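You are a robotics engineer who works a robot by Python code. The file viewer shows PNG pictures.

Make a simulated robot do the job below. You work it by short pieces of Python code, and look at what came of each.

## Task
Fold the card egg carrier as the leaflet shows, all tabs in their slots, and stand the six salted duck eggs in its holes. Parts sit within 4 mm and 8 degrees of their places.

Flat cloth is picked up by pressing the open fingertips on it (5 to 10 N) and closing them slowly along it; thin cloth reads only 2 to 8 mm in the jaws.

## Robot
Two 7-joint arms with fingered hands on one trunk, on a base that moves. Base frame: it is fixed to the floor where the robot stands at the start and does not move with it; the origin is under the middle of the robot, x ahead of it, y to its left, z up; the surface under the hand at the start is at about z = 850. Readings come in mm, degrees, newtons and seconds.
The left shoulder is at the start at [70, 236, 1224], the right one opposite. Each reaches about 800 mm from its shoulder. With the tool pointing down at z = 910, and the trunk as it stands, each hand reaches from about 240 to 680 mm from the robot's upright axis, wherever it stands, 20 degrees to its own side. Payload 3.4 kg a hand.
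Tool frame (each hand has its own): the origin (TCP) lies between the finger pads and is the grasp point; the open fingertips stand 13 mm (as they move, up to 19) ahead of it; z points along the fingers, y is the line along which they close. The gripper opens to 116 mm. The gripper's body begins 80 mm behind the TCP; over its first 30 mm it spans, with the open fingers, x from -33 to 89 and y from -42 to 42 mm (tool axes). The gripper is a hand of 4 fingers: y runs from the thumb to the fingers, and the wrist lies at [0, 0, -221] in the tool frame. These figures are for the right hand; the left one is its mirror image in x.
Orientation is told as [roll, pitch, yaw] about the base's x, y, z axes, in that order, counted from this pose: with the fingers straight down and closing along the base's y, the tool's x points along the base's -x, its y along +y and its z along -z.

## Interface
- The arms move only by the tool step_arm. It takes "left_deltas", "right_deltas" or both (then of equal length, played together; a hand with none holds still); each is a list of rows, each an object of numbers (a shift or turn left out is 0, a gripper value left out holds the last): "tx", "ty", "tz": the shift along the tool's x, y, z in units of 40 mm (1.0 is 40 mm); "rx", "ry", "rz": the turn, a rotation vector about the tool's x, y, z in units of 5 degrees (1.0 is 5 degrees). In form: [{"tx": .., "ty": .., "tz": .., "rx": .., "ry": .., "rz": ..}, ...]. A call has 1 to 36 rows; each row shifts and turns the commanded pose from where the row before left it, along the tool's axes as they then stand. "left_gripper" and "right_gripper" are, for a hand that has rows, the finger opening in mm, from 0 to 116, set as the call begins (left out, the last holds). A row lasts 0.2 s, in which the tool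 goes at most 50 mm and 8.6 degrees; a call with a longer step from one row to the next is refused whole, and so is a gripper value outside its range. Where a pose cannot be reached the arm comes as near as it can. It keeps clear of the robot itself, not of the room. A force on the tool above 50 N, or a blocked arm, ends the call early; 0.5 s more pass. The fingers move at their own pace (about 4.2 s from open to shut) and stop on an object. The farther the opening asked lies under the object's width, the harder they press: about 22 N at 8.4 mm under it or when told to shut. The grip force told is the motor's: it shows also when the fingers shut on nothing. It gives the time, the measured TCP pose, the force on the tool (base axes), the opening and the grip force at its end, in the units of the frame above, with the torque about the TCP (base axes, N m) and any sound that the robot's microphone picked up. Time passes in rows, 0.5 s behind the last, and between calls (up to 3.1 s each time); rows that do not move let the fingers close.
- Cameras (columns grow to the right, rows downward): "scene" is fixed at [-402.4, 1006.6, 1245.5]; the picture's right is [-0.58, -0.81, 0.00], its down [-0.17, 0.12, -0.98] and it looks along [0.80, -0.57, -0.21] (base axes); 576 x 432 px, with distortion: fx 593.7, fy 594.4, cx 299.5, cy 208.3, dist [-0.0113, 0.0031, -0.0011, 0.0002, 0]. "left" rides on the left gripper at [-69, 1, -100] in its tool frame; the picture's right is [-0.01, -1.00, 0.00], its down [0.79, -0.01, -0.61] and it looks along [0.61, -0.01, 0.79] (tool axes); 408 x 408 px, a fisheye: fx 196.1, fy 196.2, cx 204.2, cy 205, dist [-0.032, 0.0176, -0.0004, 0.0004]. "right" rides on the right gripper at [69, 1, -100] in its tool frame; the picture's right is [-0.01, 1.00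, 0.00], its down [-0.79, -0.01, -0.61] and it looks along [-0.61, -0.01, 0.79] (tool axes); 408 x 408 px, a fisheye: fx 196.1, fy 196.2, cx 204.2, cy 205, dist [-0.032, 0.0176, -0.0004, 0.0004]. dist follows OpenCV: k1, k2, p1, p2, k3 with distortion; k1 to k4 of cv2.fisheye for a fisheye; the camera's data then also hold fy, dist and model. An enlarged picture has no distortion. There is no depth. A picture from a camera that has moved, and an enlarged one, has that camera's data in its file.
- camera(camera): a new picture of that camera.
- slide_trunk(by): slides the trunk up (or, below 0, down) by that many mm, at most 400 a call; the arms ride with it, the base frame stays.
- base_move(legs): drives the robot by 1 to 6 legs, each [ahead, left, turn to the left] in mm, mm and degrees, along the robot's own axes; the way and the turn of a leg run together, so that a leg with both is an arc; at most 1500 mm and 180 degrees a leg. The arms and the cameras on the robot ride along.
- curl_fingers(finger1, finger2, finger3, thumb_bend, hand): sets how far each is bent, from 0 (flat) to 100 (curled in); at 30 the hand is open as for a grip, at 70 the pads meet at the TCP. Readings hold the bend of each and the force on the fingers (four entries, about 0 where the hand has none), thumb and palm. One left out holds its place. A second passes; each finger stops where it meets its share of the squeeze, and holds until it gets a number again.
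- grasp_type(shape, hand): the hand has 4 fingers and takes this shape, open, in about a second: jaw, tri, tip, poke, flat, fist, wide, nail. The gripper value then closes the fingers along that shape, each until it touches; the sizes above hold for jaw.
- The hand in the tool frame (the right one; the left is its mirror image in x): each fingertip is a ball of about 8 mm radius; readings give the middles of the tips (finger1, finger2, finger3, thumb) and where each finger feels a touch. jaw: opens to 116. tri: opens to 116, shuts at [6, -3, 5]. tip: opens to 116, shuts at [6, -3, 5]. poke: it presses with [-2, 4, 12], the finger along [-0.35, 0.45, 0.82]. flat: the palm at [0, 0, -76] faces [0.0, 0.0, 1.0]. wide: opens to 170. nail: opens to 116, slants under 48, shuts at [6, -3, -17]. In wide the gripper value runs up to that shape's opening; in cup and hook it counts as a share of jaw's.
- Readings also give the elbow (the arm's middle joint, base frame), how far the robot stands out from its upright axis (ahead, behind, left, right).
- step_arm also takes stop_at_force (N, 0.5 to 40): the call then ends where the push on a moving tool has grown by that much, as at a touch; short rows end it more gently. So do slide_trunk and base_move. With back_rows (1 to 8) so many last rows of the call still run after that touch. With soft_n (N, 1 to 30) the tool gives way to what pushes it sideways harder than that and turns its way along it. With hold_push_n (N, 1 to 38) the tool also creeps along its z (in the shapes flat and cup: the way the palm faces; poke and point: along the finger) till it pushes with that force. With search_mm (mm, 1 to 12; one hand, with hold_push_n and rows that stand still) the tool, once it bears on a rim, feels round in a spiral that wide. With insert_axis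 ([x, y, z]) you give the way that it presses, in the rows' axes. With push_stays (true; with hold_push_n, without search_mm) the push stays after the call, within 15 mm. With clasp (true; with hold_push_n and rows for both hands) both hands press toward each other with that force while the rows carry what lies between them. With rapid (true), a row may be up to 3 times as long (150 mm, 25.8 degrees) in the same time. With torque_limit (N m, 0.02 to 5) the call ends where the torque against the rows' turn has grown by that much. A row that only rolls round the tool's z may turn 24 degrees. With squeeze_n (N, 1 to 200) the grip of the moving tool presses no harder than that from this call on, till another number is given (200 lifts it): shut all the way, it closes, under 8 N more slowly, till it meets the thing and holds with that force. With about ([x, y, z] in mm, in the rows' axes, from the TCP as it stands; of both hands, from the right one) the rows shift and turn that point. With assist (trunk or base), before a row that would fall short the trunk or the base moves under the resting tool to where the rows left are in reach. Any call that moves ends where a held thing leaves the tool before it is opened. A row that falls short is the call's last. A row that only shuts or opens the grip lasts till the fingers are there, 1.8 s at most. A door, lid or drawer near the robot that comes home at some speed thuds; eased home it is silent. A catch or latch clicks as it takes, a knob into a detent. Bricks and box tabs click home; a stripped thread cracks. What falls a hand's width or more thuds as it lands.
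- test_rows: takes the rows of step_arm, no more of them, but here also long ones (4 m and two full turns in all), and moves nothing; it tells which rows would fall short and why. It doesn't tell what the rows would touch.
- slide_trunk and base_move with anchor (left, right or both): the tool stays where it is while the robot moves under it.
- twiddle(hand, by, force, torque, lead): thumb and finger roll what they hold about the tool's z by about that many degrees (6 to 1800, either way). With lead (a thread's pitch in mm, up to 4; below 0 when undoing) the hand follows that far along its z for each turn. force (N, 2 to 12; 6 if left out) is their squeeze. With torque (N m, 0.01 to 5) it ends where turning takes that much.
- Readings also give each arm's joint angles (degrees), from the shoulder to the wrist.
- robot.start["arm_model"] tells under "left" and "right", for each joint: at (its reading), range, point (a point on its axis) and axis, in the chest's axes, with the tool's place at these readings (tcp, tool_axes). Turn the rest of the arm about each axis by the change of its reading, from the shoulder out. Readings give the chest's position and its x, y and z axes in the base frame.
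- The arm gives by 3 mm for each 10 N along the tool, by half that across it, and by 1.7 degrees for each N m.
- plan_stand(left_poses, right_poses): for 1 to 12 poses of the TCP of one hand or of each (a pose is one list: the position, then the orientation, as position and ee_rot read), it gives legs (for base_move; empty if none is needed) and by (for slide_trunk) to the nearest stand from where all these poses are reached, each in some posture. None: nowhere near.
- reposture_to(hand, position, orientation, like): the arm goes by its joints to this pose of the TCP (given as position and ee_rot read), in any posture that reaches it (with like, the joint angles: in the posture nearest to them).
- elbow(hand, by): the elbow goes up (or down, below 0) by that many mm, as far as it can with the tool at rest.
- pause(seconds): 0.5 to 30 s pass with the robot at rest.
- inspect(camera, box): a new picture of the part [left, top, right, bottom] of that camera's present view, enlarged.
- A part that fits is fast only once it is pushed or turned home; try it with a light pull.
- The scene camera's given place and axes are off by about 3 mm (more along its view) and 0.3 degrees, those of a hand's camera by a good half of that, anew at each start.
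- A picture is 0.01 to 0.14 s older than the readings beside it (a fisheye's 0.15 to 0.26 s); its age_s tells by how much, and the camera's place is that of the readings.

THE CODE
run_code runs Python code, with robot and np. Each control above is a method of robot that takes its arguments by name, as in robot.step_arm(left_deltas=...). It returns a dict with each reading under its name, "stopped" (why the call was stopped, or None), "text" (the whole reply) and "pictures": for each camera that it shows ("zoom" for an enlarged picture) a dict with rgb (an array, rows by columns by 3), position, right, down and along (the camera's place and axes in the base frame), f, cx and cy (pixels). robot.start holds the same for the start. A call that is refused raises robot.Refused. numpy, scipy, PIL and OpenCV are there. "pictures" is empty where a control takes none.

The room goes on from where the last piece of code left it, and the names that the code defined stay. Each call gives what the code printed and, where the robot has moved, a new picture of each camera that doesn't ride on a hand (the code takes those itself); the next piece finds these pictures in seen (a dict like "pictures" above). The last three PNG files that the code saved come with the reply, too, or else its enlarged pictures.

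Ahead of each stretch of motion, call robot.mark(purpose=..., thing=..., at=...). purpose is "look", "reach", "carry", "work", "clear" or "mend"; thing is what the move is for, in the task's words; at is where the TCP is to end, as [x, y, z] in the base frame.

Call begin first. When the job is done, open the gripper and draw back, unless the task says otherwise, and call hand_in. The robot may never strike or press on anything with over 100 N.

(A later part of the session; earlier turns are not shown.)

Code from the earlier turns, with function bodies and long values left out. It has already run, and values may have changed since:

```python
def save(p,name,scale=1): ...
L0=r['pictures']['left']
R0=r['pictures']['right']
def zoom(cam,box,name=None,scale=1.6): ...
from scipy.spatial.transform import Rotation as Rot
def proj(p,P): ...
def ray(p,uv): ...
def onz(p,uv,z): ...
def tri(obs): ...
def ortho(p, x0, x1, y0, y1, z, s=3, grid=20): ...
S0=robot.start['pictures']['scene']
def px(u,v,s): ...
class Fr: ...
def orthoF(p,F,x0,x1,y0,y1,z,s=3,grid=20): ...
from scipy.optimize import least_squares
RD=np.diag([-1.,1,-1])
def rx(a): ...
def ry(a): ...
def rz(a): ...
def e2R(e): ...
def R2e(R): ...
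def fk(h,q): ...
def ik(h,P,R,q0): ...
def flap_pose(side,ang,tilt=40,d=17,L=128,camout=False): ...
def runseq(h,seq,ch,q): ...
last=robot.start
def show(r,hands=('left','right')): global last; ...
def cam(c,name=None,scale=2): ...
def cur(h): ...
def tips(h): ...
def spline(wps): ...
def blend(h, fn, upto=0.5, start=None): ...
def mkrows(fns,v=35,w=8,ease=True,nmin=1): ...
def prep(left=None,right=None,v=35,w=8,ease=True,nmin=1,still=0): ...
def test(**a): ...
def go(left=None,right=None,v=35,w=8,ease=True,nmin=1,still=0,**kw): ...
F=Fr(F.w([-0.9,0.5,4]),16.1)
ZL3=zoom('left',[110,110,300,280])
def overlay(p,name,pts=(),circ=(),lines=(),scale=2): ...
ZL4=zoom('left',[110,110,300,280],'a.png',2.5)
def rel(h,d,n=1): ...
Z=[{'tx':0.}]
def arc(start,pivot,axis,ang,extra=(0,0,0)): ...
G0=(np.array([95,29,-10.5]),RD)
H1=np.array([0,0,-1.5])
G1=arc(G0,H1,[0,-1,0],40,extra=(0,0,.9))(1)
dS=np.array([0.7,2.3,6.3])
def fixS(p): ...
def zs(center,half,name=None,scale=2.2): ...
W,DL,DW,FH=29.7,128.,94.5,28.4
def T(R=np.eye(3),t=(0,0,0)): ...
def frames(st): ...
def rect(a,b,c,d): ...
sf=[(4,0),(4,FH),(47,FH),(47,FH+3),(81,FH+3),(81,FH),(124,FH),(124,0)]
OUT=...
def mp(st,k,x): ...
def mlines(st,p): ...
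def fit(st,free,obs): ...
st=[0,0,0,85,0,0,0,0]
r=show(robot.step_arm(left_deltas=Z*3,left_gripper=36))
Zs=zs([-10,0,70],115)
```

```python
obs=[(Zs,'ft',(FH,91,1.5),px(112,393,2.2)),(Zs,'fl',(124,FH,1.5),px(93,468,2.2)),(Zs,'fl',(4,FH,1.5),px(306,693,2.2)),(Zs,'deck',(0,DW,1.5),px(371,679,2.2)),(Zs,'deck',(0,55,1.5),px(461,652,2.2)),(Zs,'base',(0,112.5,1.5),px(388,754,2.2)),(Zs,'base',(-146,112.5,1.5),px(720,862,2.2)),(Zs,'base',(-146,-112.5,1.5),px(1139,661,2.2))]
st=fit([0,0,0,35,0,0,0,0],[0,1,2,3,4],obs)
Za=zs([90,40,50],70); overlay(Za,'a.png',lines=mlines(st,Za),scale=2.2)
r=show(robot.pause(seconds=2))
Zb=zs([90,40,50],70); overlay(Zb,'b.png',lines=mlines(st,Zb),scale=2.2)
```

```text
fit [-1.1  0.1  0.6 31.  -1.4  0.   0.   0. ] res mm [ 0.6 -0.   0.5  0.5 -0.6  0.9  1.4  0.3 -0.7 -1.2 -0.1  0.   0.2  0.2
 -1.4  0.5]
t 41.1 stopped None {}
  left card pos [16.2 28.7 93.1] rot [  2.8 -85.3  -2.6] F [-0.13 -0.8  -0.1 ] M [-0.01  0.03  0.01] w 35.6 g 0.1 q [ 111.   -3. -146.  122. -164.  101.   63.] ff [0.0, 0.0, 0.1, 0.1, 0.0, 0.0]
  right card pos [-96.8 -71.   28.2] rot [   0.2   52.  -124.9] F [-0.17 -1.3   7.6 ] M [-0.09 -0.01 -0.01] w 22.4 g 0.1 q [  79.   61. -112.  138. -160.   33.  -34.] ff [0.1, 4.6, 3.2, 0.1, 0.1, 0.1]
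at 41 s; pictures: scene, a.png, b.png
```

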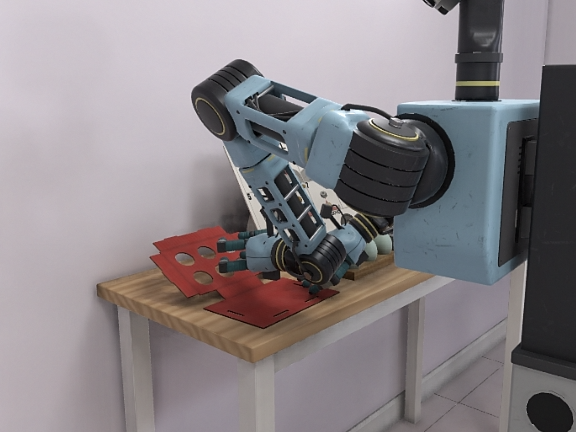

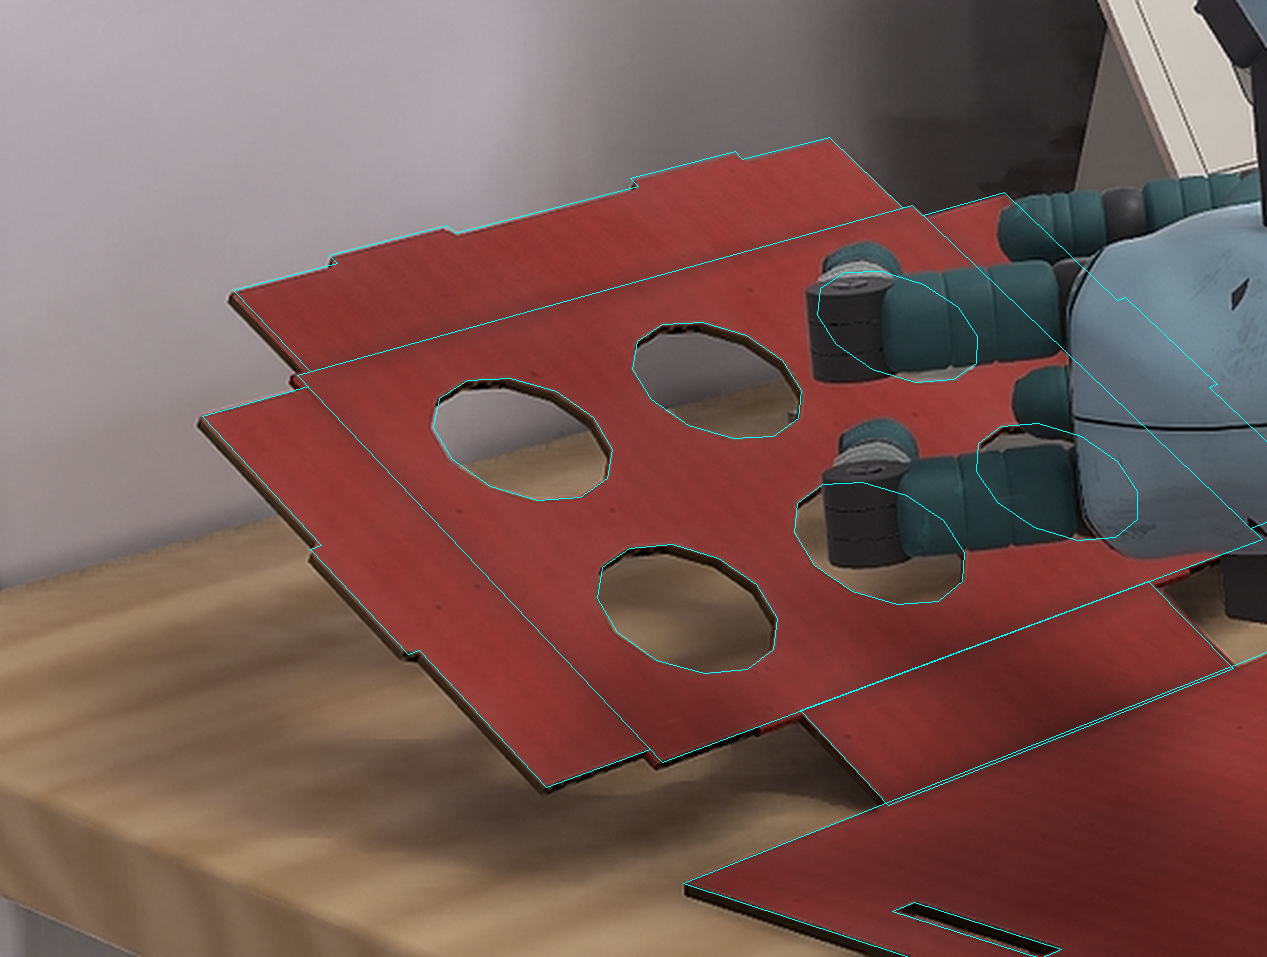

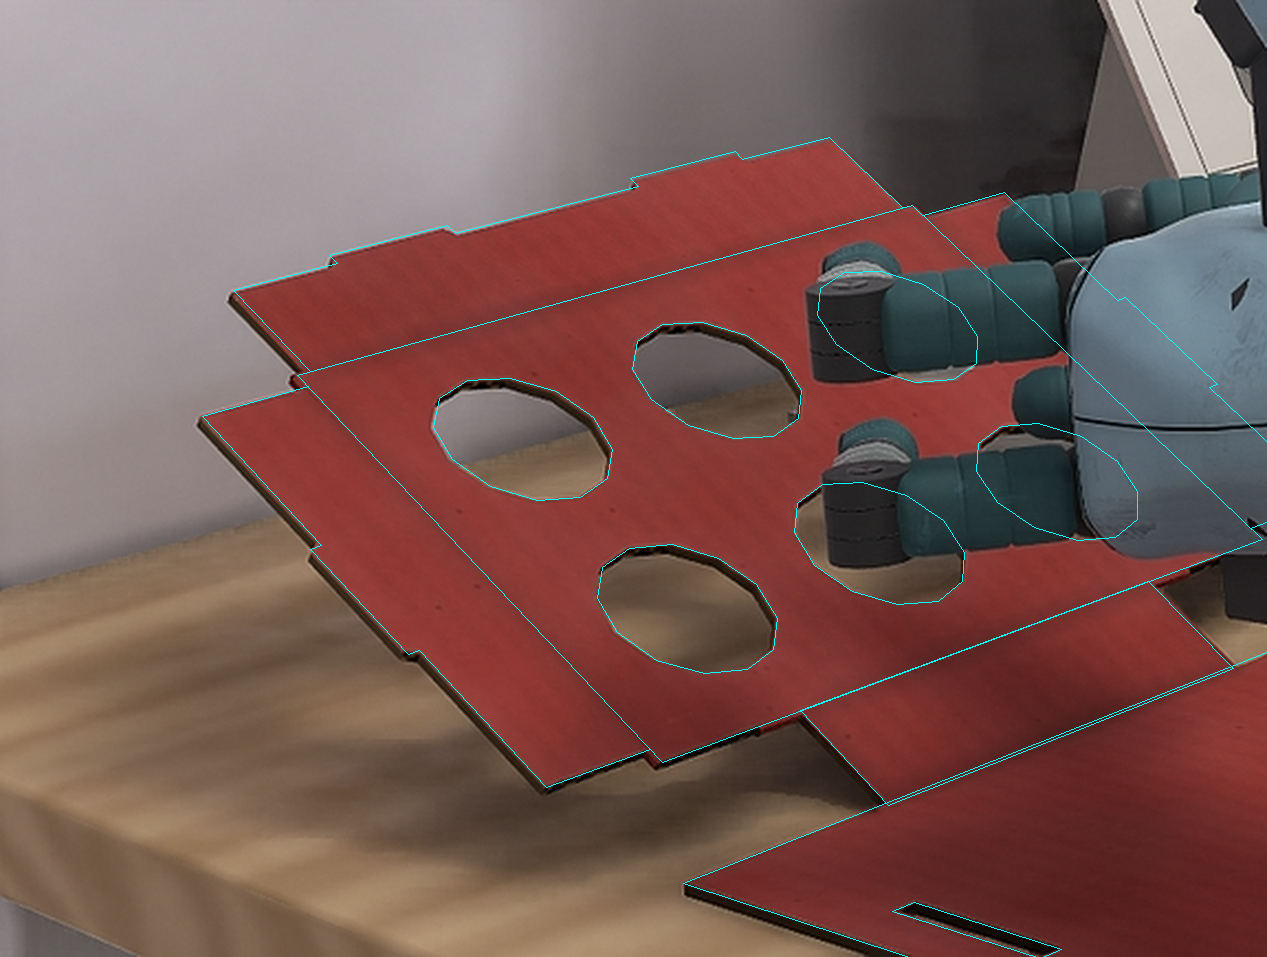

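```python
def side_pose(st,side,ang=None,tilt=90,d=20,L=109,lag=0,n=0,back=0):
    # L: place of the upper pair along the deck (from H2); camera toward the deck's far end
    s=np.array(st,float); k='fl' if side>0 else 'fr'
    if ang is not None: s[5 if side>0 else 6]=ang
    M=frames(s)[k]
    R=M[:3,:3]@rx(side*lag)@ry(90)@rx(-side*tilt)@rz(-90)@RD
    tip=mp(s,k,(L,side*d,n))
    return tip-R@np.array([-19*side,0,4.+back]),R
def S(st,**k):
    s=np.array(st,float)
    for a,b in k.items(): s[['du','dv','dy','h1','h2','fl','fr','ft'].index(a)]=b
    return s
ch=F.l(last['chest position'])
seq=[(np.array([20,110,110.]),rz(-40)@ry(-65)@RD),side_pose(st,1,lag=18,back=35,n=-10),side_pose(st,1,lag=15)]+[side_pose(S(st,h1=a),1,lag=15) for a in (60,90,115,90)]+[side_pose(S(st,h1=b),1,ang=a,lag=10) for a,b in ((30,85),(60,75),(90,60),(110,50),(130,45))]
runseq('left',seq,ch,last['left_joint angles'])
r=test(left=seq,v=200,w=20)
```

```text
left [ 20. 110. 110.] [ 101.   76. -122.  129. -162.   15.  -24.] 0.0 elbow [-323.  457.  303.]
left [100. 153.  60.] [  90.   41. -135.   56. -156.  -69.   27.] 0.0 elbow [-194.  361.  282.]
left [101. 120.  59.] [  89.   37. -134.   55. -152.  -69.   26.] 0.0 elbow [-184.  346.  276.]
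left [ 59. 119. 102.] [  97.   54. -132.   82. -153.  -56.   -7.] 0.0 elbow [-234.  405.  303.]
left [ -1. 119. 118.] [  94.   67. -129.   99. -152.  -52.  -44.] 0.0 elbow [-286.  441.  293.]
left [-52. 118. 107.] [  86.   72. -126.  105. -151.  -57.  -77.] 0.0 elbow [-310.  451.  277.]
left [ -1. 119. 118.] [  96.   67. -130.   99. -151.  -52.  -45.] 0.0 elbow [-285.  440.  295.]
left [ -2. 115. 119.] [  86.   80. -120.  123. -114.  -23.  -81.] 0.0 elbow [-343.  462.  282.]
left [ 11. 106. 119.] [ 102.   66. -132.  139.  -19.  -53. -156.] 0.0 elbow [-283.  439.  308.]
left [ 39.  94. 114.] [ 108.   33. -122.  126.   33.  -86. -158.] 0.0 elbow [-179.  325.  363.]
left [ 60.  86. 103.] [ 110.   12. -123.  103.   60.  -92. -163.] 0.0 elbow [-153.  230.  380.]
left [72. 79. 95.] [ 105.   -7. -130.   74.   75. -101. -171.] 0.0 elbow [-150.  140.  352.]
[20] left hand would fall short: row 1, 2, 3, 4, 5, 6, 7, 8, 9, 10, 11, 12, 13, 14, 15, 16 (row 1: joint 3, 5 at its end (1 is at the shoulder); short by 16.0 mm and 7.0 degrees; another posture of the arm reaches the last pose; with assist the robot looks for a place from which the rows are in reach)
left fingertips at the last pose, as now bent (base frame): [[604.0, 547.0, 980.0], [577.0, 539.0, 954.0], [612.0, 516.0, 926.0], [638.0, 524.0, 952.0]]
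at 41 s; pictures: scene
```

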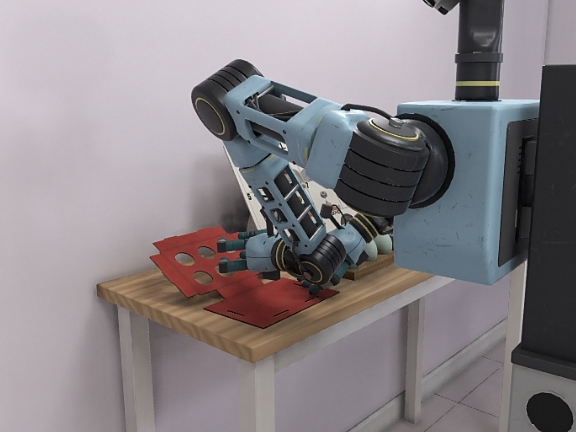

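```python
def jpath(h,q0,q1,st=None):
    ch=F.l(last['chest position'])
    for s in np.linspace(0,1,9):
        p,R,pts=fk(h,np.array(q0)+(np.array(q1)-q0)*s); p=p+ch
        tp=p+np.array([[19,66,5],[-19,66,5],[19,-66,5],[-19,-66,5]])@R.T
        x=''
        if st is not None:
            M=frames(st)['deck']; x=((p-M[:3,3])@M[:3,:3]).round()
        print(p.round(),'dir',R[:,2].round(2),'elbow',(pts[3]+ch).round(),'wrist',(pts[5]+ch).round(),'deck',x)
pre=side_pose(st,1,lag=18,back=50,n=-12)
q1,e=ik('left',pre[0]-ch,pre[1],np.array([95,41,-125,56,-150,-69,27.])); print(pre[0],q1,e)
jpath('left',last['left_joint angles'],q1,st)
```

```text
[ 98.64 167.    62.38] [  90.7    41.43 -136.02   54.16 -155.    -71.43   26.97] 0.0019413225423473772
[16. 23. 96.] dir [ 1.   -0.01 -0.08] elbow [-151.  169.  375.] wrist [-205.   24.  112.] deck [34. 22. 75.]
[55. 16. 40.] dir [ 0.95 -0.04 -0.33] elbow [-147.  195.  364.] wrist [-154.   24.  112.] deck [40. 15.  8.]
[84. 11. -3.] dir [ 0.84 -0.12 -0.53] elbow [-145.  220.  353.] wrist [-103.   37.  113.] deck [ 43.  10. -44.]
[105.   9. -31.] dir [ 0.71 -0.25 -0.66] elbow [-147.  246.  341.] wrist [-53.  64. 114.] deck [ 48.   8. -78.]
[119.  15. -41.] dir [ 0.58 -0.41 -0.71] elbow [-151.  271.  328.] wrist [ -9. 105. 116.] deck [ 56.  13. -94.]
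[128.  31. -33.] dir [ 0.45 -0.58 -0.68] elbow [-158.  296.  316.] wrist [ 28. 159. 116.] deck [ 67.  29. -92.]
[130.  61. -11.] dir [ 0.35 -0.74 -0.58] elbow [-168.  319.  304.] wrist [ 54. 225. 117.] deck [ 80.  60. -74.]
[122. 107.  22.] dir [ 0.25 -0.86 -0.43] elbow [-180.  342.  293.] wrist [ 66. 298. 119.] deck [ 90. 105. -41.]
[ 99. 167.  62.] dir [ 0.16 -0.95 -0.27] elbow [-196.  363.  283.] wrist [ 63. 377. 122.] deck [ 90. 166.   5.]
at 41 s; pictures: none, as the robot has not moved
```

```python
cands={
'a':[(np.array([22,70,110.]),rz(-25)@ry(-65)@RD),(np.array([45,150,105.]),rz(-55)@ry(-68)@rz(20)@RD),pre],
'b':[(np.array([40,110,115.]),rz(-45)@ry(-68)@rz(20)@RD),pre],
'c':[(np.array([25,45,105.]),rz(-12)@ry(-68)@RD),(np.array([45,140,110.]),rz(-55)@ry(-62)@rz(25)@RD),pre]}
print(R2e(pre[1]), Rot.from_matrix(pre[1]@RD).as_euler('ZYZ',degrees=True))
for k,w_ in cands.items():
    print(k); r=test(left=w_)
```

```text
[-72.   -29.63   0.57] [  99.7    74.42 -120.88]
a
[15] left hand would fall short: row 2, 3, 4, 5, 6, 7, 8, 9, 10, 11, 12, 13, 14, 15 (row 2: joint 3, 5 at its end (1 is at the shoulder); short by 8.0 mm and 6.0 degrees; another posture of the arm reaches the last pose; with assist the robot looks for a place from which the rows are in reach)
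left fingertips at the last pose, as now bent (base frame): [[630.0, 668.0, 906.0], [598.0, 658.0, 888.0], [580.0, 637.0, 929.0], [612.0, 646.0, 948.0]]
b
[14] left hand would fall short: row 1, 2, 3, 4, 5, 6, 7, 8, 9, 10, 11, 12, 13, 14 (row 1: joint 3, 5 at its end (1 is at the shoulder); short by 5.0 mm and 2.0 degrees; another posture of the arm reaches the last pose; with assist the robot looks for a place from which the rows are in reach)
left fingertips at the last pose, as now bent (base frame): [[630.0, 668.0, 906.0], [598.0, 658.0, 887.0], [580.0, 637.0, 929.0], [612.0, 646.0, 947.0]]
c
[14] left hand would fall short: row 3, 4, 5, 6, 7, 8, 9, 10, 11, 12, 13, 14 (row 3: joint 3, 5 at its end (1 is at the shoulder); short by 8.0 mm and 7.0 degrees; another posture of the arm reaches the last pose; with assist the robot looks for a place from which the rows are in reach)
left fingertips at the last pose, as now bent (base frame): [[630.0, 668.0, 906.0], [598.0, 658.0, 887.0], [580.0, 637.0, 929.0], [612.0, 646.0, 948.0]]
at 41 s; pictures: scene
```

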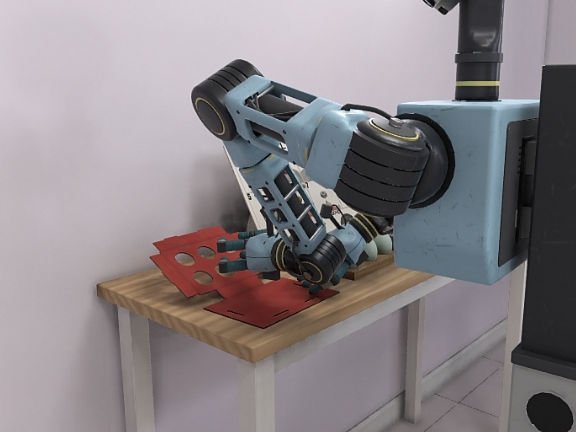

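```python
pre=side_pose(st,1,lag=18,back=38,n=-10,L=100,d=22)
wp=[(np.array([38,50,105.]),ry(-58)@rx(-5)@RD),(np.array([70,140,95.]),ry(-36)@rx(-40)@RD),pre]
r=test(left=wp)
seq=wp+[side_pose(st,1,lag=14,L=100,d=22)]+[side_pose(st,1,ang=a,lag=10,L=100,d=22) for a in (30,60,90,110,130)]
r=test(left=seq,v=100,w=12)
runseq('left',seq,ch,last['left_joint angles'])
```

```text
[15] every row is in reach
left fingertips at the last pose, as now bent (base frame): [[626.0, 657.0, 900.0], [594.0, 647.0, 881.0], [576.0, 626.0, 923.0], [608.0, 635.0, 941.0]]
[22] every row is in reach
left fingertips at the last pose, as now bent (base frame): [[624.0, 552.0, 957.0], [592.0, 542.0, 938.0], [620.0, 517.0, 905.0], [651.0, 526.0, 924.0]]
left [ 38.  50. 105.] [ 120.   27. -135.  128. -153.   65.   35.] 0.0 elbow [-187.  305.  411.]
left [ 70. 140.  95.] [ 103.   66. -117.  104.  -57.   27.  -89.] 0.0 elbow [-279.  436.  318.]
left [ 92. 158.  56.] [  68.   49.  -88.   58.  -13.   67. -137.] 0.0 elbow [-228.  385.  225.]
left [ 93. 121.  55.] [  65.   44.  -86.   56.  -12.   67. -138.] 0.0 elbow [-217.  368.  213.]
left [ 87. 118.  66.] [  84.   58. -102.   89.  -38.   36. -107.] 0.0 elbow [-247.  415.  278.]
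left [ 82. 108.  74.] [  95.   53. -105.  105. -102.   46.  -37.] 0.0 elbow [-228.  399.  311.]
left [81. 95. 76.] [ 102.   31. -110.  100. -114.   75.  -12.] 0.0 elbow [-169.  314.  342.]
left [82. 86. 75.] [ 101.   12. -114.   85. -112.   92.   -7.] 0.0 elbow [-144.  230.  341.]
left [84. 78. 71.] [  96.   -7. -123.   60. -108.  103.  -10.] 0.0 elbow [-146.  138.  313.]
at 41 s; pictures: scene
```

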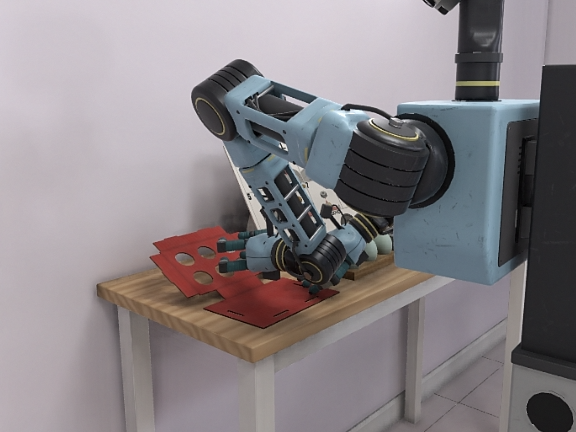

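```python
def finger_pts(w):
    y=w/2+8; b=np.array([28,-81.]); t=np.array([y,5.]); d=np.linalg.norm(t-b)
    a=np.arctan2(t[0]-b[0],t[1]-b[1])+np.arccos(min(1,(50**2+d*d-46**2)/(100*d))); k=b+50*np.array([np.sin(a),np.cos(a)])
    return [(t+(k-t)*s,8+2.7*s) for s in (0,.25,.5,.75,1)]+[(k+(b-k)*s,10.5) for s in (.33,.66,1)]
def hand_spheres(h,pose,w):
    P,R=pose; sx=1 if h=='right' else -1; X=[];rr=[];nm=[]
    for n_,(x,sy) in zip(('f1','f2','f3','th'),((19,1),(-19,1),(-19,-1),(19,-1))):
        for i,(p,r_) in enumerate(finger_pts(w)): X.append((x*sx,p[0]*sy,p[1])); rr.append(r_); nm.append(n_+str(i))
    for x in (-18,18):
        for y in (-27,0,27): X.append((x,y,-93)); rr.append(17); nm.append('body')
    for p,r_,n_ in (((72*sx,0,-103),21,'cam'),((45*sx,0,-112),8,'mount'),((-42*sx,0,-100),14,'fin'),((-42*sx,0,-120),14,'fin'),((0,0,-135),34,'neck'),((0,0,-175),36,'neck'),((0,0,-221),48,'wrist')): X.append(p); rr.append(r_); nm.append(n_)
    return P+np.array(X,float)@R.T,np.array(rr),nm
BOX=dict(base=(-146,0,-112.5,112.5),wall=(0,W,-55,55),deck=(0,DL,-DW,DW),fl=(4,124,0,FH+3),fr=(4,124,-FH-3,0),ft=(0,FH+3,-91,91))
def boxd(x,b,t=1.5):
    return np.linalg.norm(np.maximum(0,np.c_[np.maximum(b[0]-x[:,0],x[:,0]-b[1]),np.maximum(b[2]-x[:,1],x[:,1]-b[3]),np.abs(x[:,2])-t]),axis=1)
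EG=np.array([(u,v,28) for u in (-31,-96) for v in (-229,-295,-361)],float)
def clear(h,pose,w,st,other=None,thr=12):
    X,rr,nm=hand_spheres(h,pose,w); out={}
    def add(k,d):
        i=np.argmin(d)
        if d[i]<thr: out[k]=(nm[i],round(float(d[i]),1))
    for k,M in frames(st).items(): add(k,boxd((X-M[:3,3])@M[:3,:3],BOX[k])-rr)
    add('table',boxd(X-[0,0,-23],(-190,275,-2000,170),20)-rr)
    add('leaflet',boxd((X-[34,0,0])@ry(-61),(0,303,-2000,-128),3)-rr)
    if len(EG): add('eggs',np.min(np.linalg.norm(X[:,None]-EG[None]-[0,0,6],axis=2),axis=1)-27-rr)
    if other is not None:
        Y,r2,_=other; add('hand',np.min(np.linalg.norm(X[:,None]-Y[None],axis=2)-r2[None],axis=1)-rr)
    return out
oR=hand_spheres('right',cur('right'),22)
grip=side_pose(st,1,lag=14,L=100,d=22)
pre=side_pose(st,1,lag=18,back=30,n=-4,L=100,d=22)
wp=[(np.array([38,50,112.]),ry(-58)@rx(-5)@RD),(np.array([68,145,102.]),ry(-36)@rx(-40)@RD),pre,grip]
fn=spline([cur('left')]+wp)
for s in np.linspace(0,1,21): print(round(s,2),fn(s)[0].round(),clear('left',fn(s),max(28,116-110*s),st,oR))
for a in (60,100,120,130): print(a,clear('left',side_pose(st,1,ang=a,lag=10,L=100,d=22),3,S(st,fl=a),oR,thr=40))
r=test(left=wp,v=25,w=6.5)
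```

```text
0.0 [16. 29. 93.] {}
0.05 [20. 30. 99.] {}
0.1 [ 24.  33. 104.] {}
0.15 [ 29.  37. 108.] {}
0.2 [ 33.  43. 111.] {}
0.25 [ 37.  48. 112.] {}
0.3 [ 41.  56. 112.] {}
0.35 [ 45.  70. 111.] {}
0.4 [ 50.  87. 110.] {}
0.45 [ 54. 105. 109.] {}
0.5 [ 58. 123. 107.] {}
0.55 [ 63. 136. 105.] {}
0.6 [ 67. 144. 103.] {}
0.65 [ 71. 146.  99.] {}
0.7 [ 75. 147.  93.] {}
0.75 [ 79. 148.  84.] {}
0.8 [ 83. 149.  75.] {}
0.85 [ 87. 150.  66.] {}
0.9 [ 90. 150.  60.] {}
0.95 [ 92. 142.  57.] {}
1.0 [ 93. 121.  55.] {'fl': ('th0', 11.6), 'table': ('f24', 6.1)}
60 {'deck': ('th0', 11.9), 'fl': ('th0', -0.3), 'ft': ('th0', 26.7)}
100 {'deck': ('th0', 8.0), 'fl': ('f30', -0.3), 'ft': ('th0', 24.2)}
120 {'deck': ('th0', 2.7), 'fl': ('th0', -0.3), 'ft': ('th0', 22.0)}
130 {'deck': ('th4', -0.7), 'fl': ('f30', -0.3), 'ft': ('th4', 19.0)}
[19] every row is in reach
left fingertips at the last pose, as now bent (base frame): [[638.0, 622.0, 897.0], [607.0, 612.0, 878.0], [587.0, 594.0, 921.0], [619.0, 603.0, 939.0]]
at 41 s; pictures: scene
```

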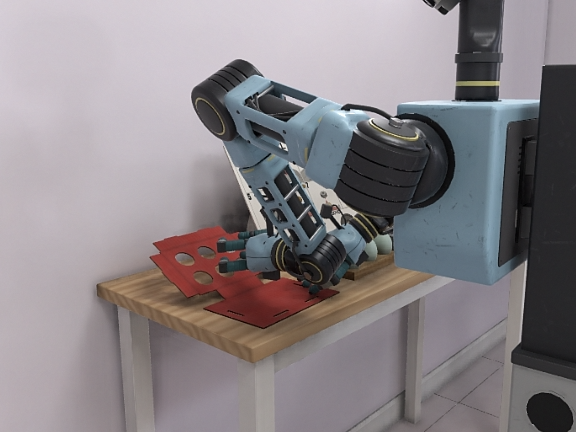

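```python
EST={}
def raw(h): return F.l(last[h+'_position']), F.R.T@e2R(last[h+'_ee_rot'])
def cur(h): return EST.get(h) or raw(h)
def mix(a,b,k): return a[0]+(b[0]-a[0])*k, Rot.from_rotvec(Rot.from_matrix(b[1]@a[1].T).as_rotvec()*k).as_matrix()@a[1]
def go(left=None,right=None,v=35,w=8,ease=True,nmin=1,still=0,k=0.55,**kw):
    rows=prep(left,right,v,w,ease,nmin,still); pred={}
    for h in ('left','right'):
        P,R=cur(h)
        for x in rows.get(h+'_deltas',[]):
            P=P+R@np.array([x.get(a,0) for a in ('tx','ty','tz')])*40; R=R@Rot.from_rotvec(np.radians([5*x.get(a,0) for a in ('rx','ry','rz')])).as_matrix()
        pred[h]=(P,R)
    r=robot.step_arm(**rows,**kw); show(r)
    for h in pred:
        e=np.linalg.norm(pred[h][0]-raw(h)[0]); moved=h+'_deltas' in rows
        EST[h]=raw(h) if (e>6 or (moved and (r['stopped'] or 'hold_push_n' in kw))) else mix(pred[h],raw(h),k if moved else .3)
        if moved: print('   ',h,'aim',pred[h][0].round(1),'off',(raw(h)[0]-pred[h][0]).round(1))
    for kk,vv in r.items():
        if kk not in robot.start and 'allow a turn' not in kk: print('   ',kk,(np.array(vv)@F.R).round(2) if 'mean force' in kk else vv)
    return r
robot.mark(purpose='reach',thing='card egg carrier (left flap)',at=F.w(grip[0]).tolist())
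r=show(robot.grasp_type(shape='jaw',hand='left'),())
r=go(left=wp,v=25,w=6.5,left_gripper=24)
print(grip[0])
ZL7=zoom('left',[110,90,300,260]); 
def fixL(p):
    q=dict(p); q['position']=np.asarray(p['position'])+2.5*np.asarray(p['right'])+0.4*np.asarray(p['down']); return q
ZL7=fixL(ZL7)
overlay(ZL7,'b.png',lines=[l for l in mlines(st,ZL7)[6:] if np.all((F.w(l)-ZL7['position'])@ZL7['along']>5)],circ=[(t,8) for t in raw('left')[0]+np.array(last['left_fingertips'])@raw('left')[1].T],scale=2.5)
Zs=zs([60,80,50],90); overlay(Zs,'a.png',lines=mlines(st,Zs),scale=2.2)
```

```text
t 42.0 stopped None {}
t 47.3 stopped None {}
  left card pos [ 92.4 120.9  51.5] rot [-75.9 -29.4   0.7] F [ 0.58 -0.17  0.1 ] M [-0.02  0.01 -0.02] w 24.8 g 0.1 q [  70.   44.  -94.   57.   -6.   66. -141.] ff [0.0, 0.1, 0.0, 0.1, 0.0, 0.1]
  right card pos [-97.1 -69.9  28.1] rot [  -0.2   51.9 -125.3] F [ 0.76 -2.41  8.4 ] M [-0.04  0.08 -0.02] w 22.9 g 0.1 q [  79.   61. -112.  138. -160.   33.  -34.] ff [0.2, 3.2, 4.7, 0.0, 0.0, 0.1]
    left aim [ 93.1 121.5  54.7] off [-0.8 -0.6 -3.2]
    right_still pressing with 8
    right_touch [None, [-22.9, 21.7, 13.6], [-23.6, -22.3, 14.3], None]
[ 93.11 121.47  54.69]
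at 47 s; pictures: scene, b.png, a.png
```

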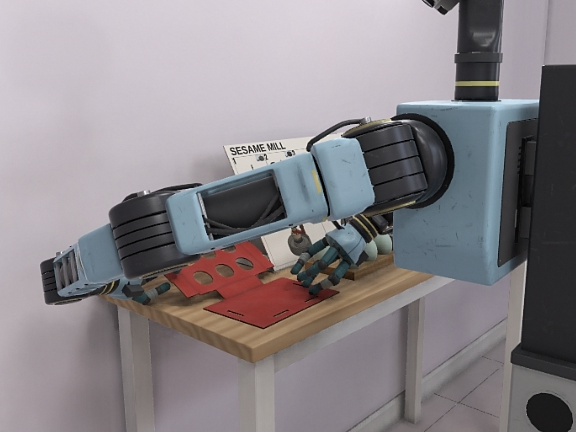

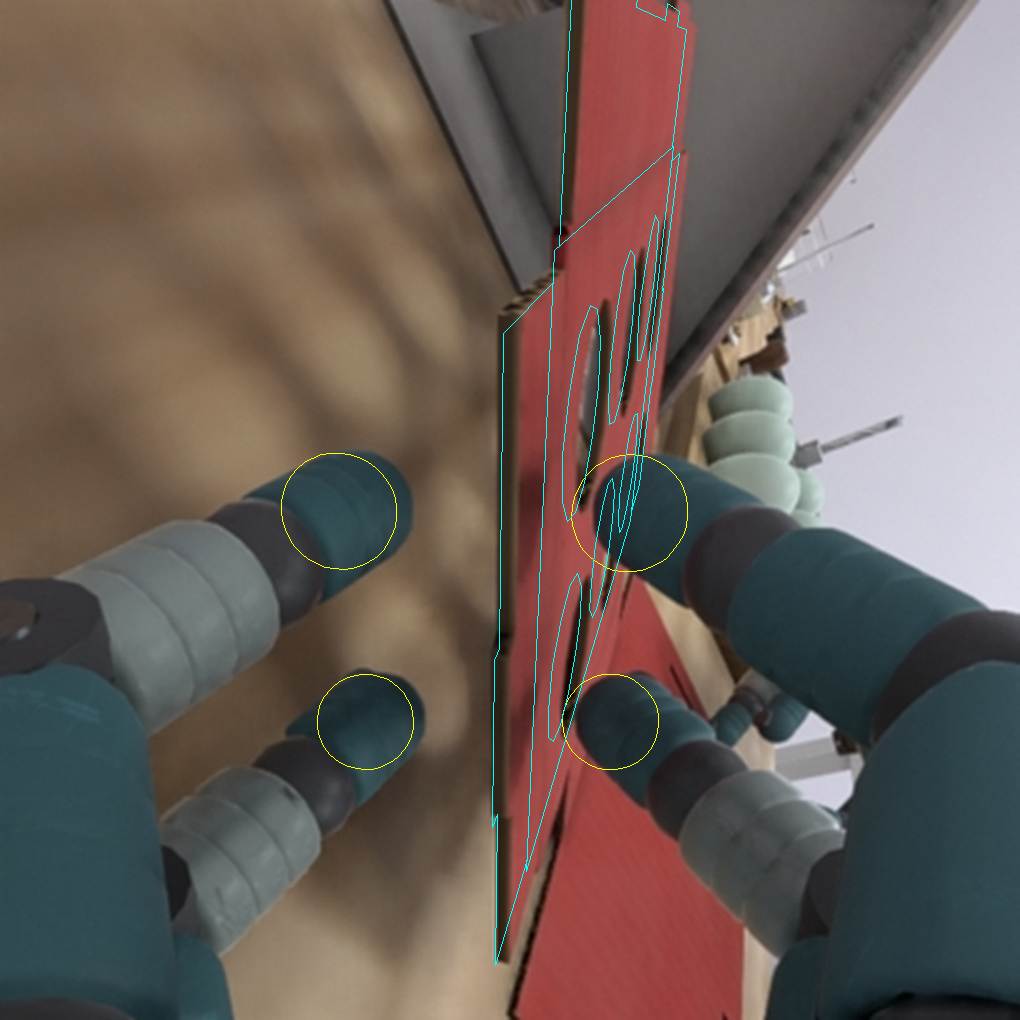

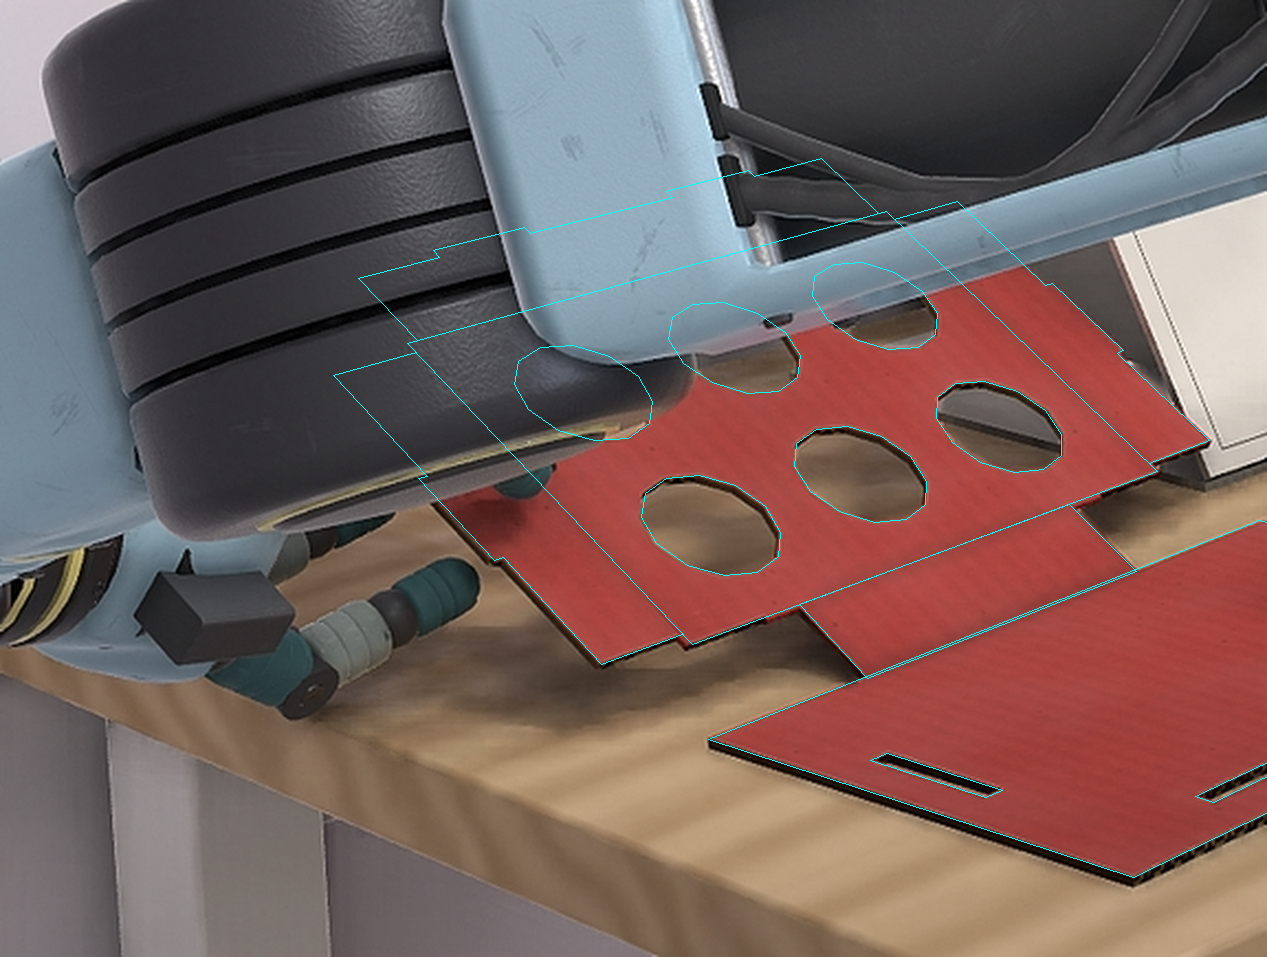

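```python
def zoom(cam,box,name=None,scale=1.6):
    global last
    r=robot.inspect(camera=cam,box=[float(b) for b in box]); p=r['pictures']['zoom']
    if 'left_position' in r:
        new={h:np.linalg.norm(np.array(r[h+'_position'])-last[h+'_position'])>0.4 for h in ('left','right')}
        last=r
        for h in EST:
            if new[h]: EST[h]=mix(EST[h],raw(h),.35)
    if name: save(p,name,scale)
    return p
MOUNT={'left':(np.array([-69,1,-100.]),np.array([[-.01,-1,0],[.79,-.01,-.61],[.61,-.01,.79]])),'right':(np.array([69,1,-100.]),np.array([[-.01,1,0],[-.79,-.01,-.61],[-.61,-.01,.79]]))}
for h,p in (('left',L0),('right',R0)):
    R=e2R(robot.start[h+'_ee_rot']); print(h,R.T@(p['position']-np.array(robot.start[h+'_position'])))
def campose(h,p):
    t,A=MOUNT[h]; B=np.array([p['right'],p['down'],p['along']]); R=Rot.align_vectors(B,A)[0].as_matrix()
    return F.l(p['position']-R@t),F.R.T@R
rr=robot.inspect(camera='left',box=[110,90,300,260]); print([k for k in rr.keys()][:6], campose('left',rr['pictures']['zoom'])[0], raw('left')[0], campose('left',ZL3)[0], campose('left',ZL4)[0])
EST['left']=mix(EST['left'],(campose('left',rr['pictures']['zoom'])[0],EST['left'][1]),.4)
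robot.mark(purpose='work',thing='card egg carrier (fold the left flap)',at=F.w(side_pose(st,1,ang=128,lag=10,L=100,d=22)[0]).tolist())
r=go(left=[grip],nmin=3,still=2,left_gripper=0,squeeze_n=14)
lagf=lambda a:14-4*min(1,a/40)
def twist(st,side,a0,a1,**k): return lambda s:side_pose(st,side,ang=a0+(a1-a0)*s,lag=lagf(a0+(a1-a0)*s),**k)
r=go(left=blend('left',twist(st,1,0,70,L=100,d=22)),w=6,still=2)
Zs=zs([60,60,60],90); overlay(Zs,'a.png',lines=mlines(S(st,fl=70),Zs),scale=2.2)
def handview(h,st,name,box=(110,90,300,260)):
    p=zoom(h,box); P,R=campose(h,p)
    overlay(p,name,lines=[l for l in mlines(st,p) if np.all((F.w(l)-p['position'])@p['along']>5)],circ=[(t,8) for t in P+np.array(last[h+'_fingertips'])@R.T],scale=2.5); print('campose',P.round(1)); return p
ZL8=handview('left',S(st,fl=70),'b.png')
```

```text
left [ -69.1     0.72 -101.4 ]
right [ 68.9  -0.4 -99.9]
['stopped', 'text', '1.68 times; it has an f, cx and cy of its own', 'pictures'] [ 93.47 121.83  52.98] [ 92.35 120.9   51.5 ] [116.56  31.02  29.07] [91.97 29.63 -6.89]
t 49.5 stopped None {}
  left card pos [ 93.2 121.1  54.8] rot [-75.9 -29.5   0.7] F [-2.32 -1.2  -0.6 ] M [ 0.01  0.02 -0.06] w 0.2 g 14.2 q [  70.   44.  -94.   57.   -6.   66. -140.] ff [12.8, 12.4, 13.9, 0.1, 11.7, 0.0]
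  right card pos [-96.7 -70.   27.7] rot [  -0.2   52.1 -125.2] F [ 0.22 -0.69  7.8 ] M [-0.07  0.01 -0.08] w 22.5 g 0.1 q [  79.   61. -112.  138. -160.   33.  -34.] ff [0.0, 4.6, 3.5, 0.1, 0.0, 0.0]
    left aim [ 93.1 121.5  54.7] off [ 0.1 -0.4  0.1]
    left_mean force [-1.82 -1.29 -0.54]
    left_touch [[-18.7, 1.3, 2.9], [18.9, 0.6, 3.8], [18.7, -2.1, 6.2], [-19.5, -2.1, 5.4]]
    right_mean force [0.5  0.27 7.55]
    right_still pressing with 8
    right_touch [None, [-22.8, 22.1, 13.7], [-23.2, -22.0, 14.1], None]
t 52.6 stopped None {}
  left card pos [ 79.8 104.   75.9] rot [-10.5 -30.    0.9] F [1.54 1.74 0.8 ] M [-0.04 -0.08 -0.04] w 0.4 g 13.7 q [ 128.   30. -144.  107.  -95.   31.  -16.] ff [13.5, 14.2, 12.7, 0.1, 12.9, 0.0]
  right card pos [-96.8 -70.4  27.9] rot [   0.2   52.  -125.1] F [ 0.54 -1.72  8.6 ] M [-0.07 -0.02 -0.07] w 22.5 g 0.1 q [  79.   61. -112.  138. -161.   34.  -34.] ff [0.0, 5.4, 3.1, 0.0, 0.0, 0.1]
    left aim [ 81.6 103.7  75.2] off [-1.8  0.3  0.7]
    left_mean force [ 0.93  1.8  -0.12]
    left_touch [[-18.4, 2.6, 2.5], [18.7, 2.0, 2.3], [18.1, -1.2, 5.6], [-18.6, -2.0, 5.0]]
    right_mean force [-0.08 -1.14  8.11]
    right_still pressing with 8
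    right_touch [None, [-23.2, 20.9, 14.0], [-22.7, -22.3, 14.0], None]
campose [ 81.5 106.7  77.6]
at 53 s; pictures: scene, a.png, b.png
```

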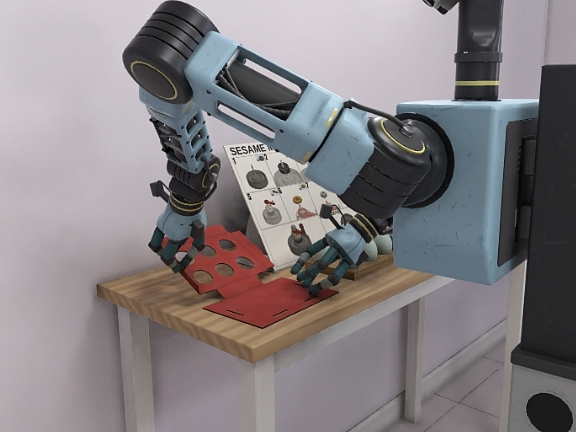

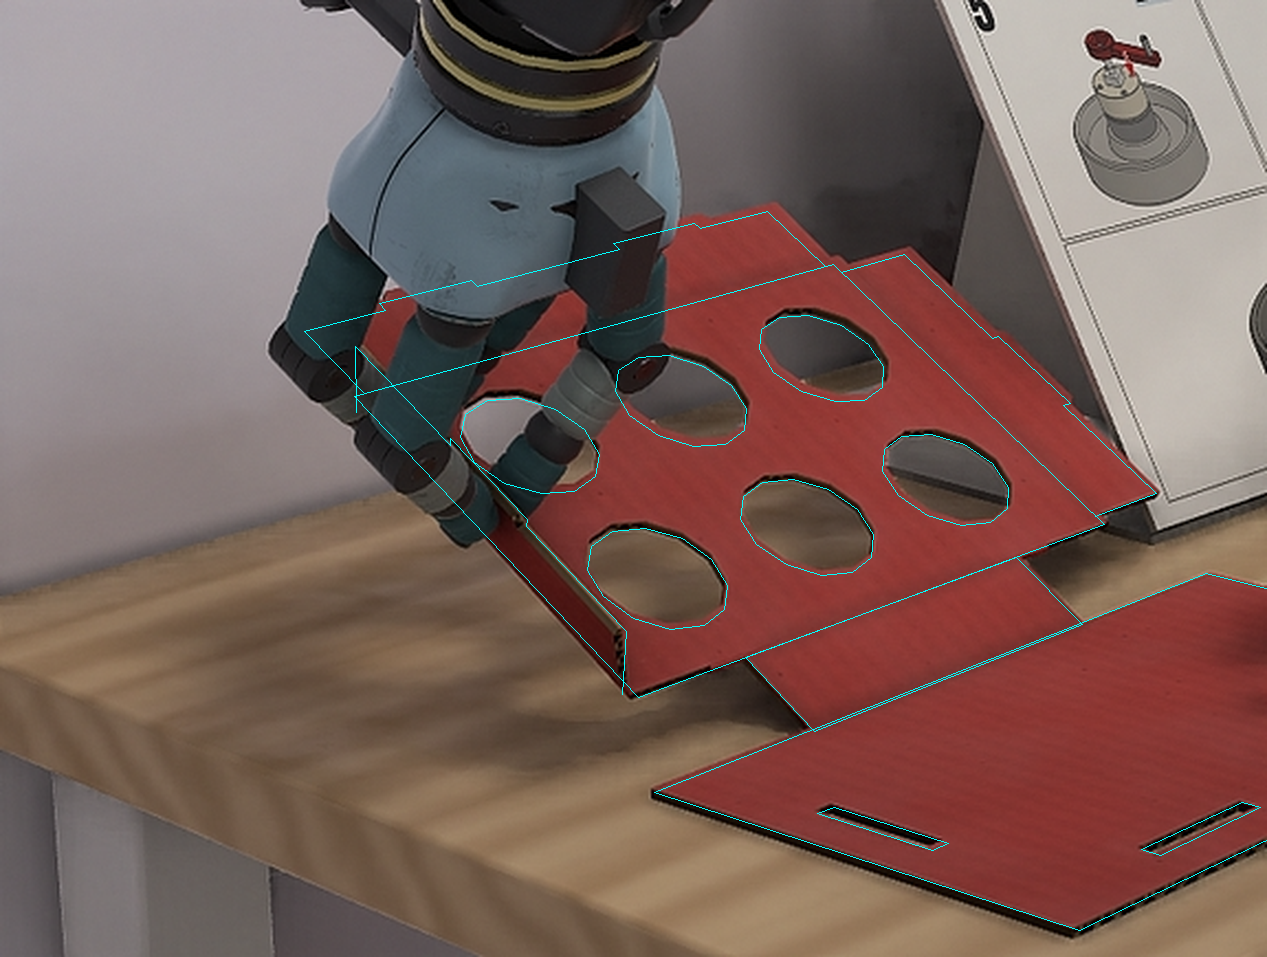

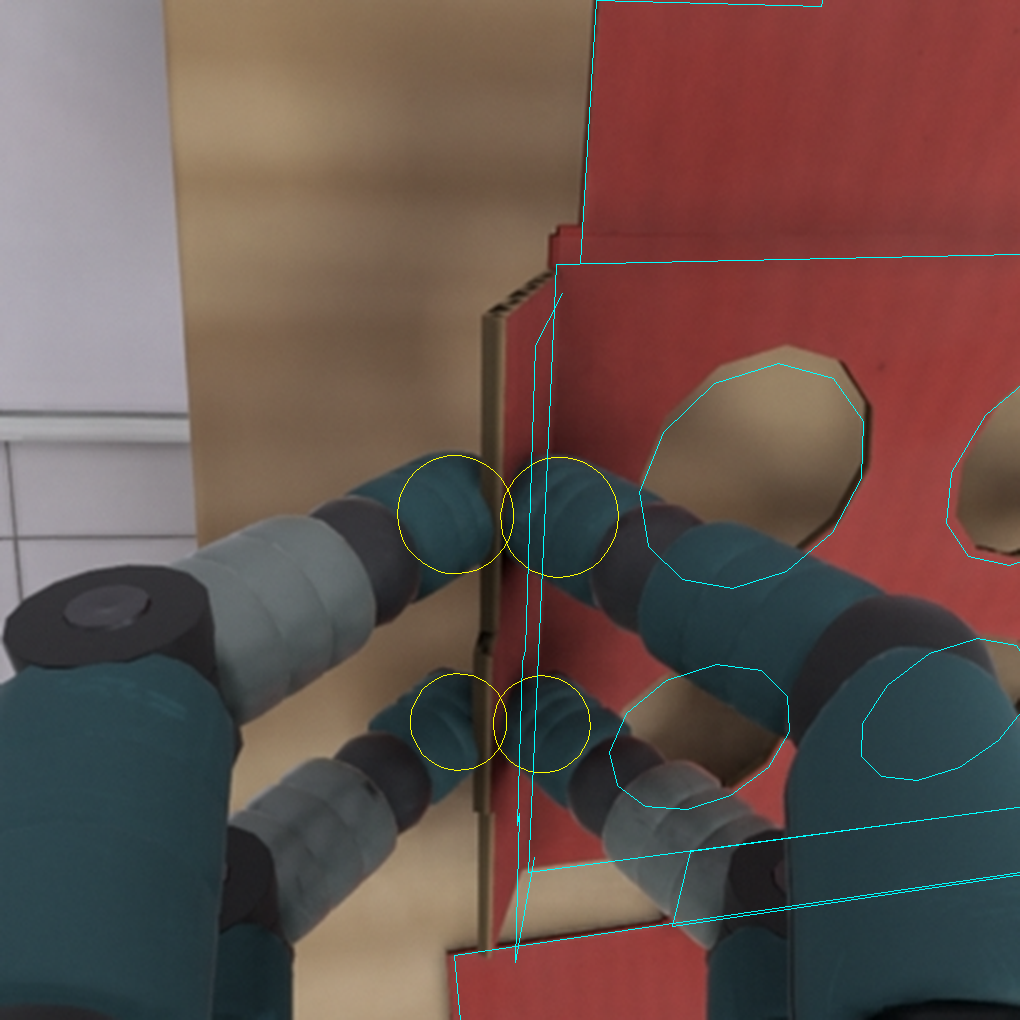

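```python
fn=blend('left',twist(st,1,70,132,L=100,d=22))
r=test(left=fn,w=6)
if 'every row' in r['text']:
    r=go(left=fn,w=6,still=4)
    Zs=zs([70,60,60],70); overlay(Zs,'a.png',lines=mlines(S(st,fl=128),Zs),scale=2.2)
    ZL9=handview('left',S(st,fl=128),'b.png')
```

```text
[12] every row is in reach
left fingertips at the last pose, as now bent (base frame): [[636.0, 561.0, 934.0], [605.0, 551.0, 915.0], [612.0, 544.0, 906.0], [644.0, 552.0, 925.0]]
t 56.5 stopped None {}
  left card pos [83.5 76.2 72. ] rot [ 51.7 -29.3   0.3] F [ 1.98 -0.36  1.1 ] M [-0.04  0.   -0.07] w 0.1 g 13.7 q [  98.  -13. -130.   56. -100.  100.  -11.] ff [12.2, 14.6, 13.8, 0.1, 13.3, 0.0]
  right card pos [-95.4 -70.3  27.8] rot [  -0.1   52.1 -125. ] F [-0.63  0.7   8.6 ] M [0.04 0.09 0.08] w 22.5 g 0.1 q [  79.   60. -112.  138. -161.   33.  -34.] ff [0.0, 3.1, 5.8, 0.0, 0.1, 0.0]
    left aim [84.7 77.6 70.2] off [-1.2 -1.4  1.8]
    left_mean force [0.61 0.09 0.52]
    left_touch [[-19.9, 1.2, 3.3], [19.6, 3.1, 3.0], [18.9, -2.2, 6.1], [-18.8, -2.6, 4.9]]
    right_mean force [0.02 0.46 8.26]
    right_still pressing with 8
    right_touch [None, [-23.0, 21.2, 13.7], [-22.8, -20.7, 13.5], None]
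campose [85.7 78.3 71.9]
at 56 s; pictures: scene, a.png, b.png
```

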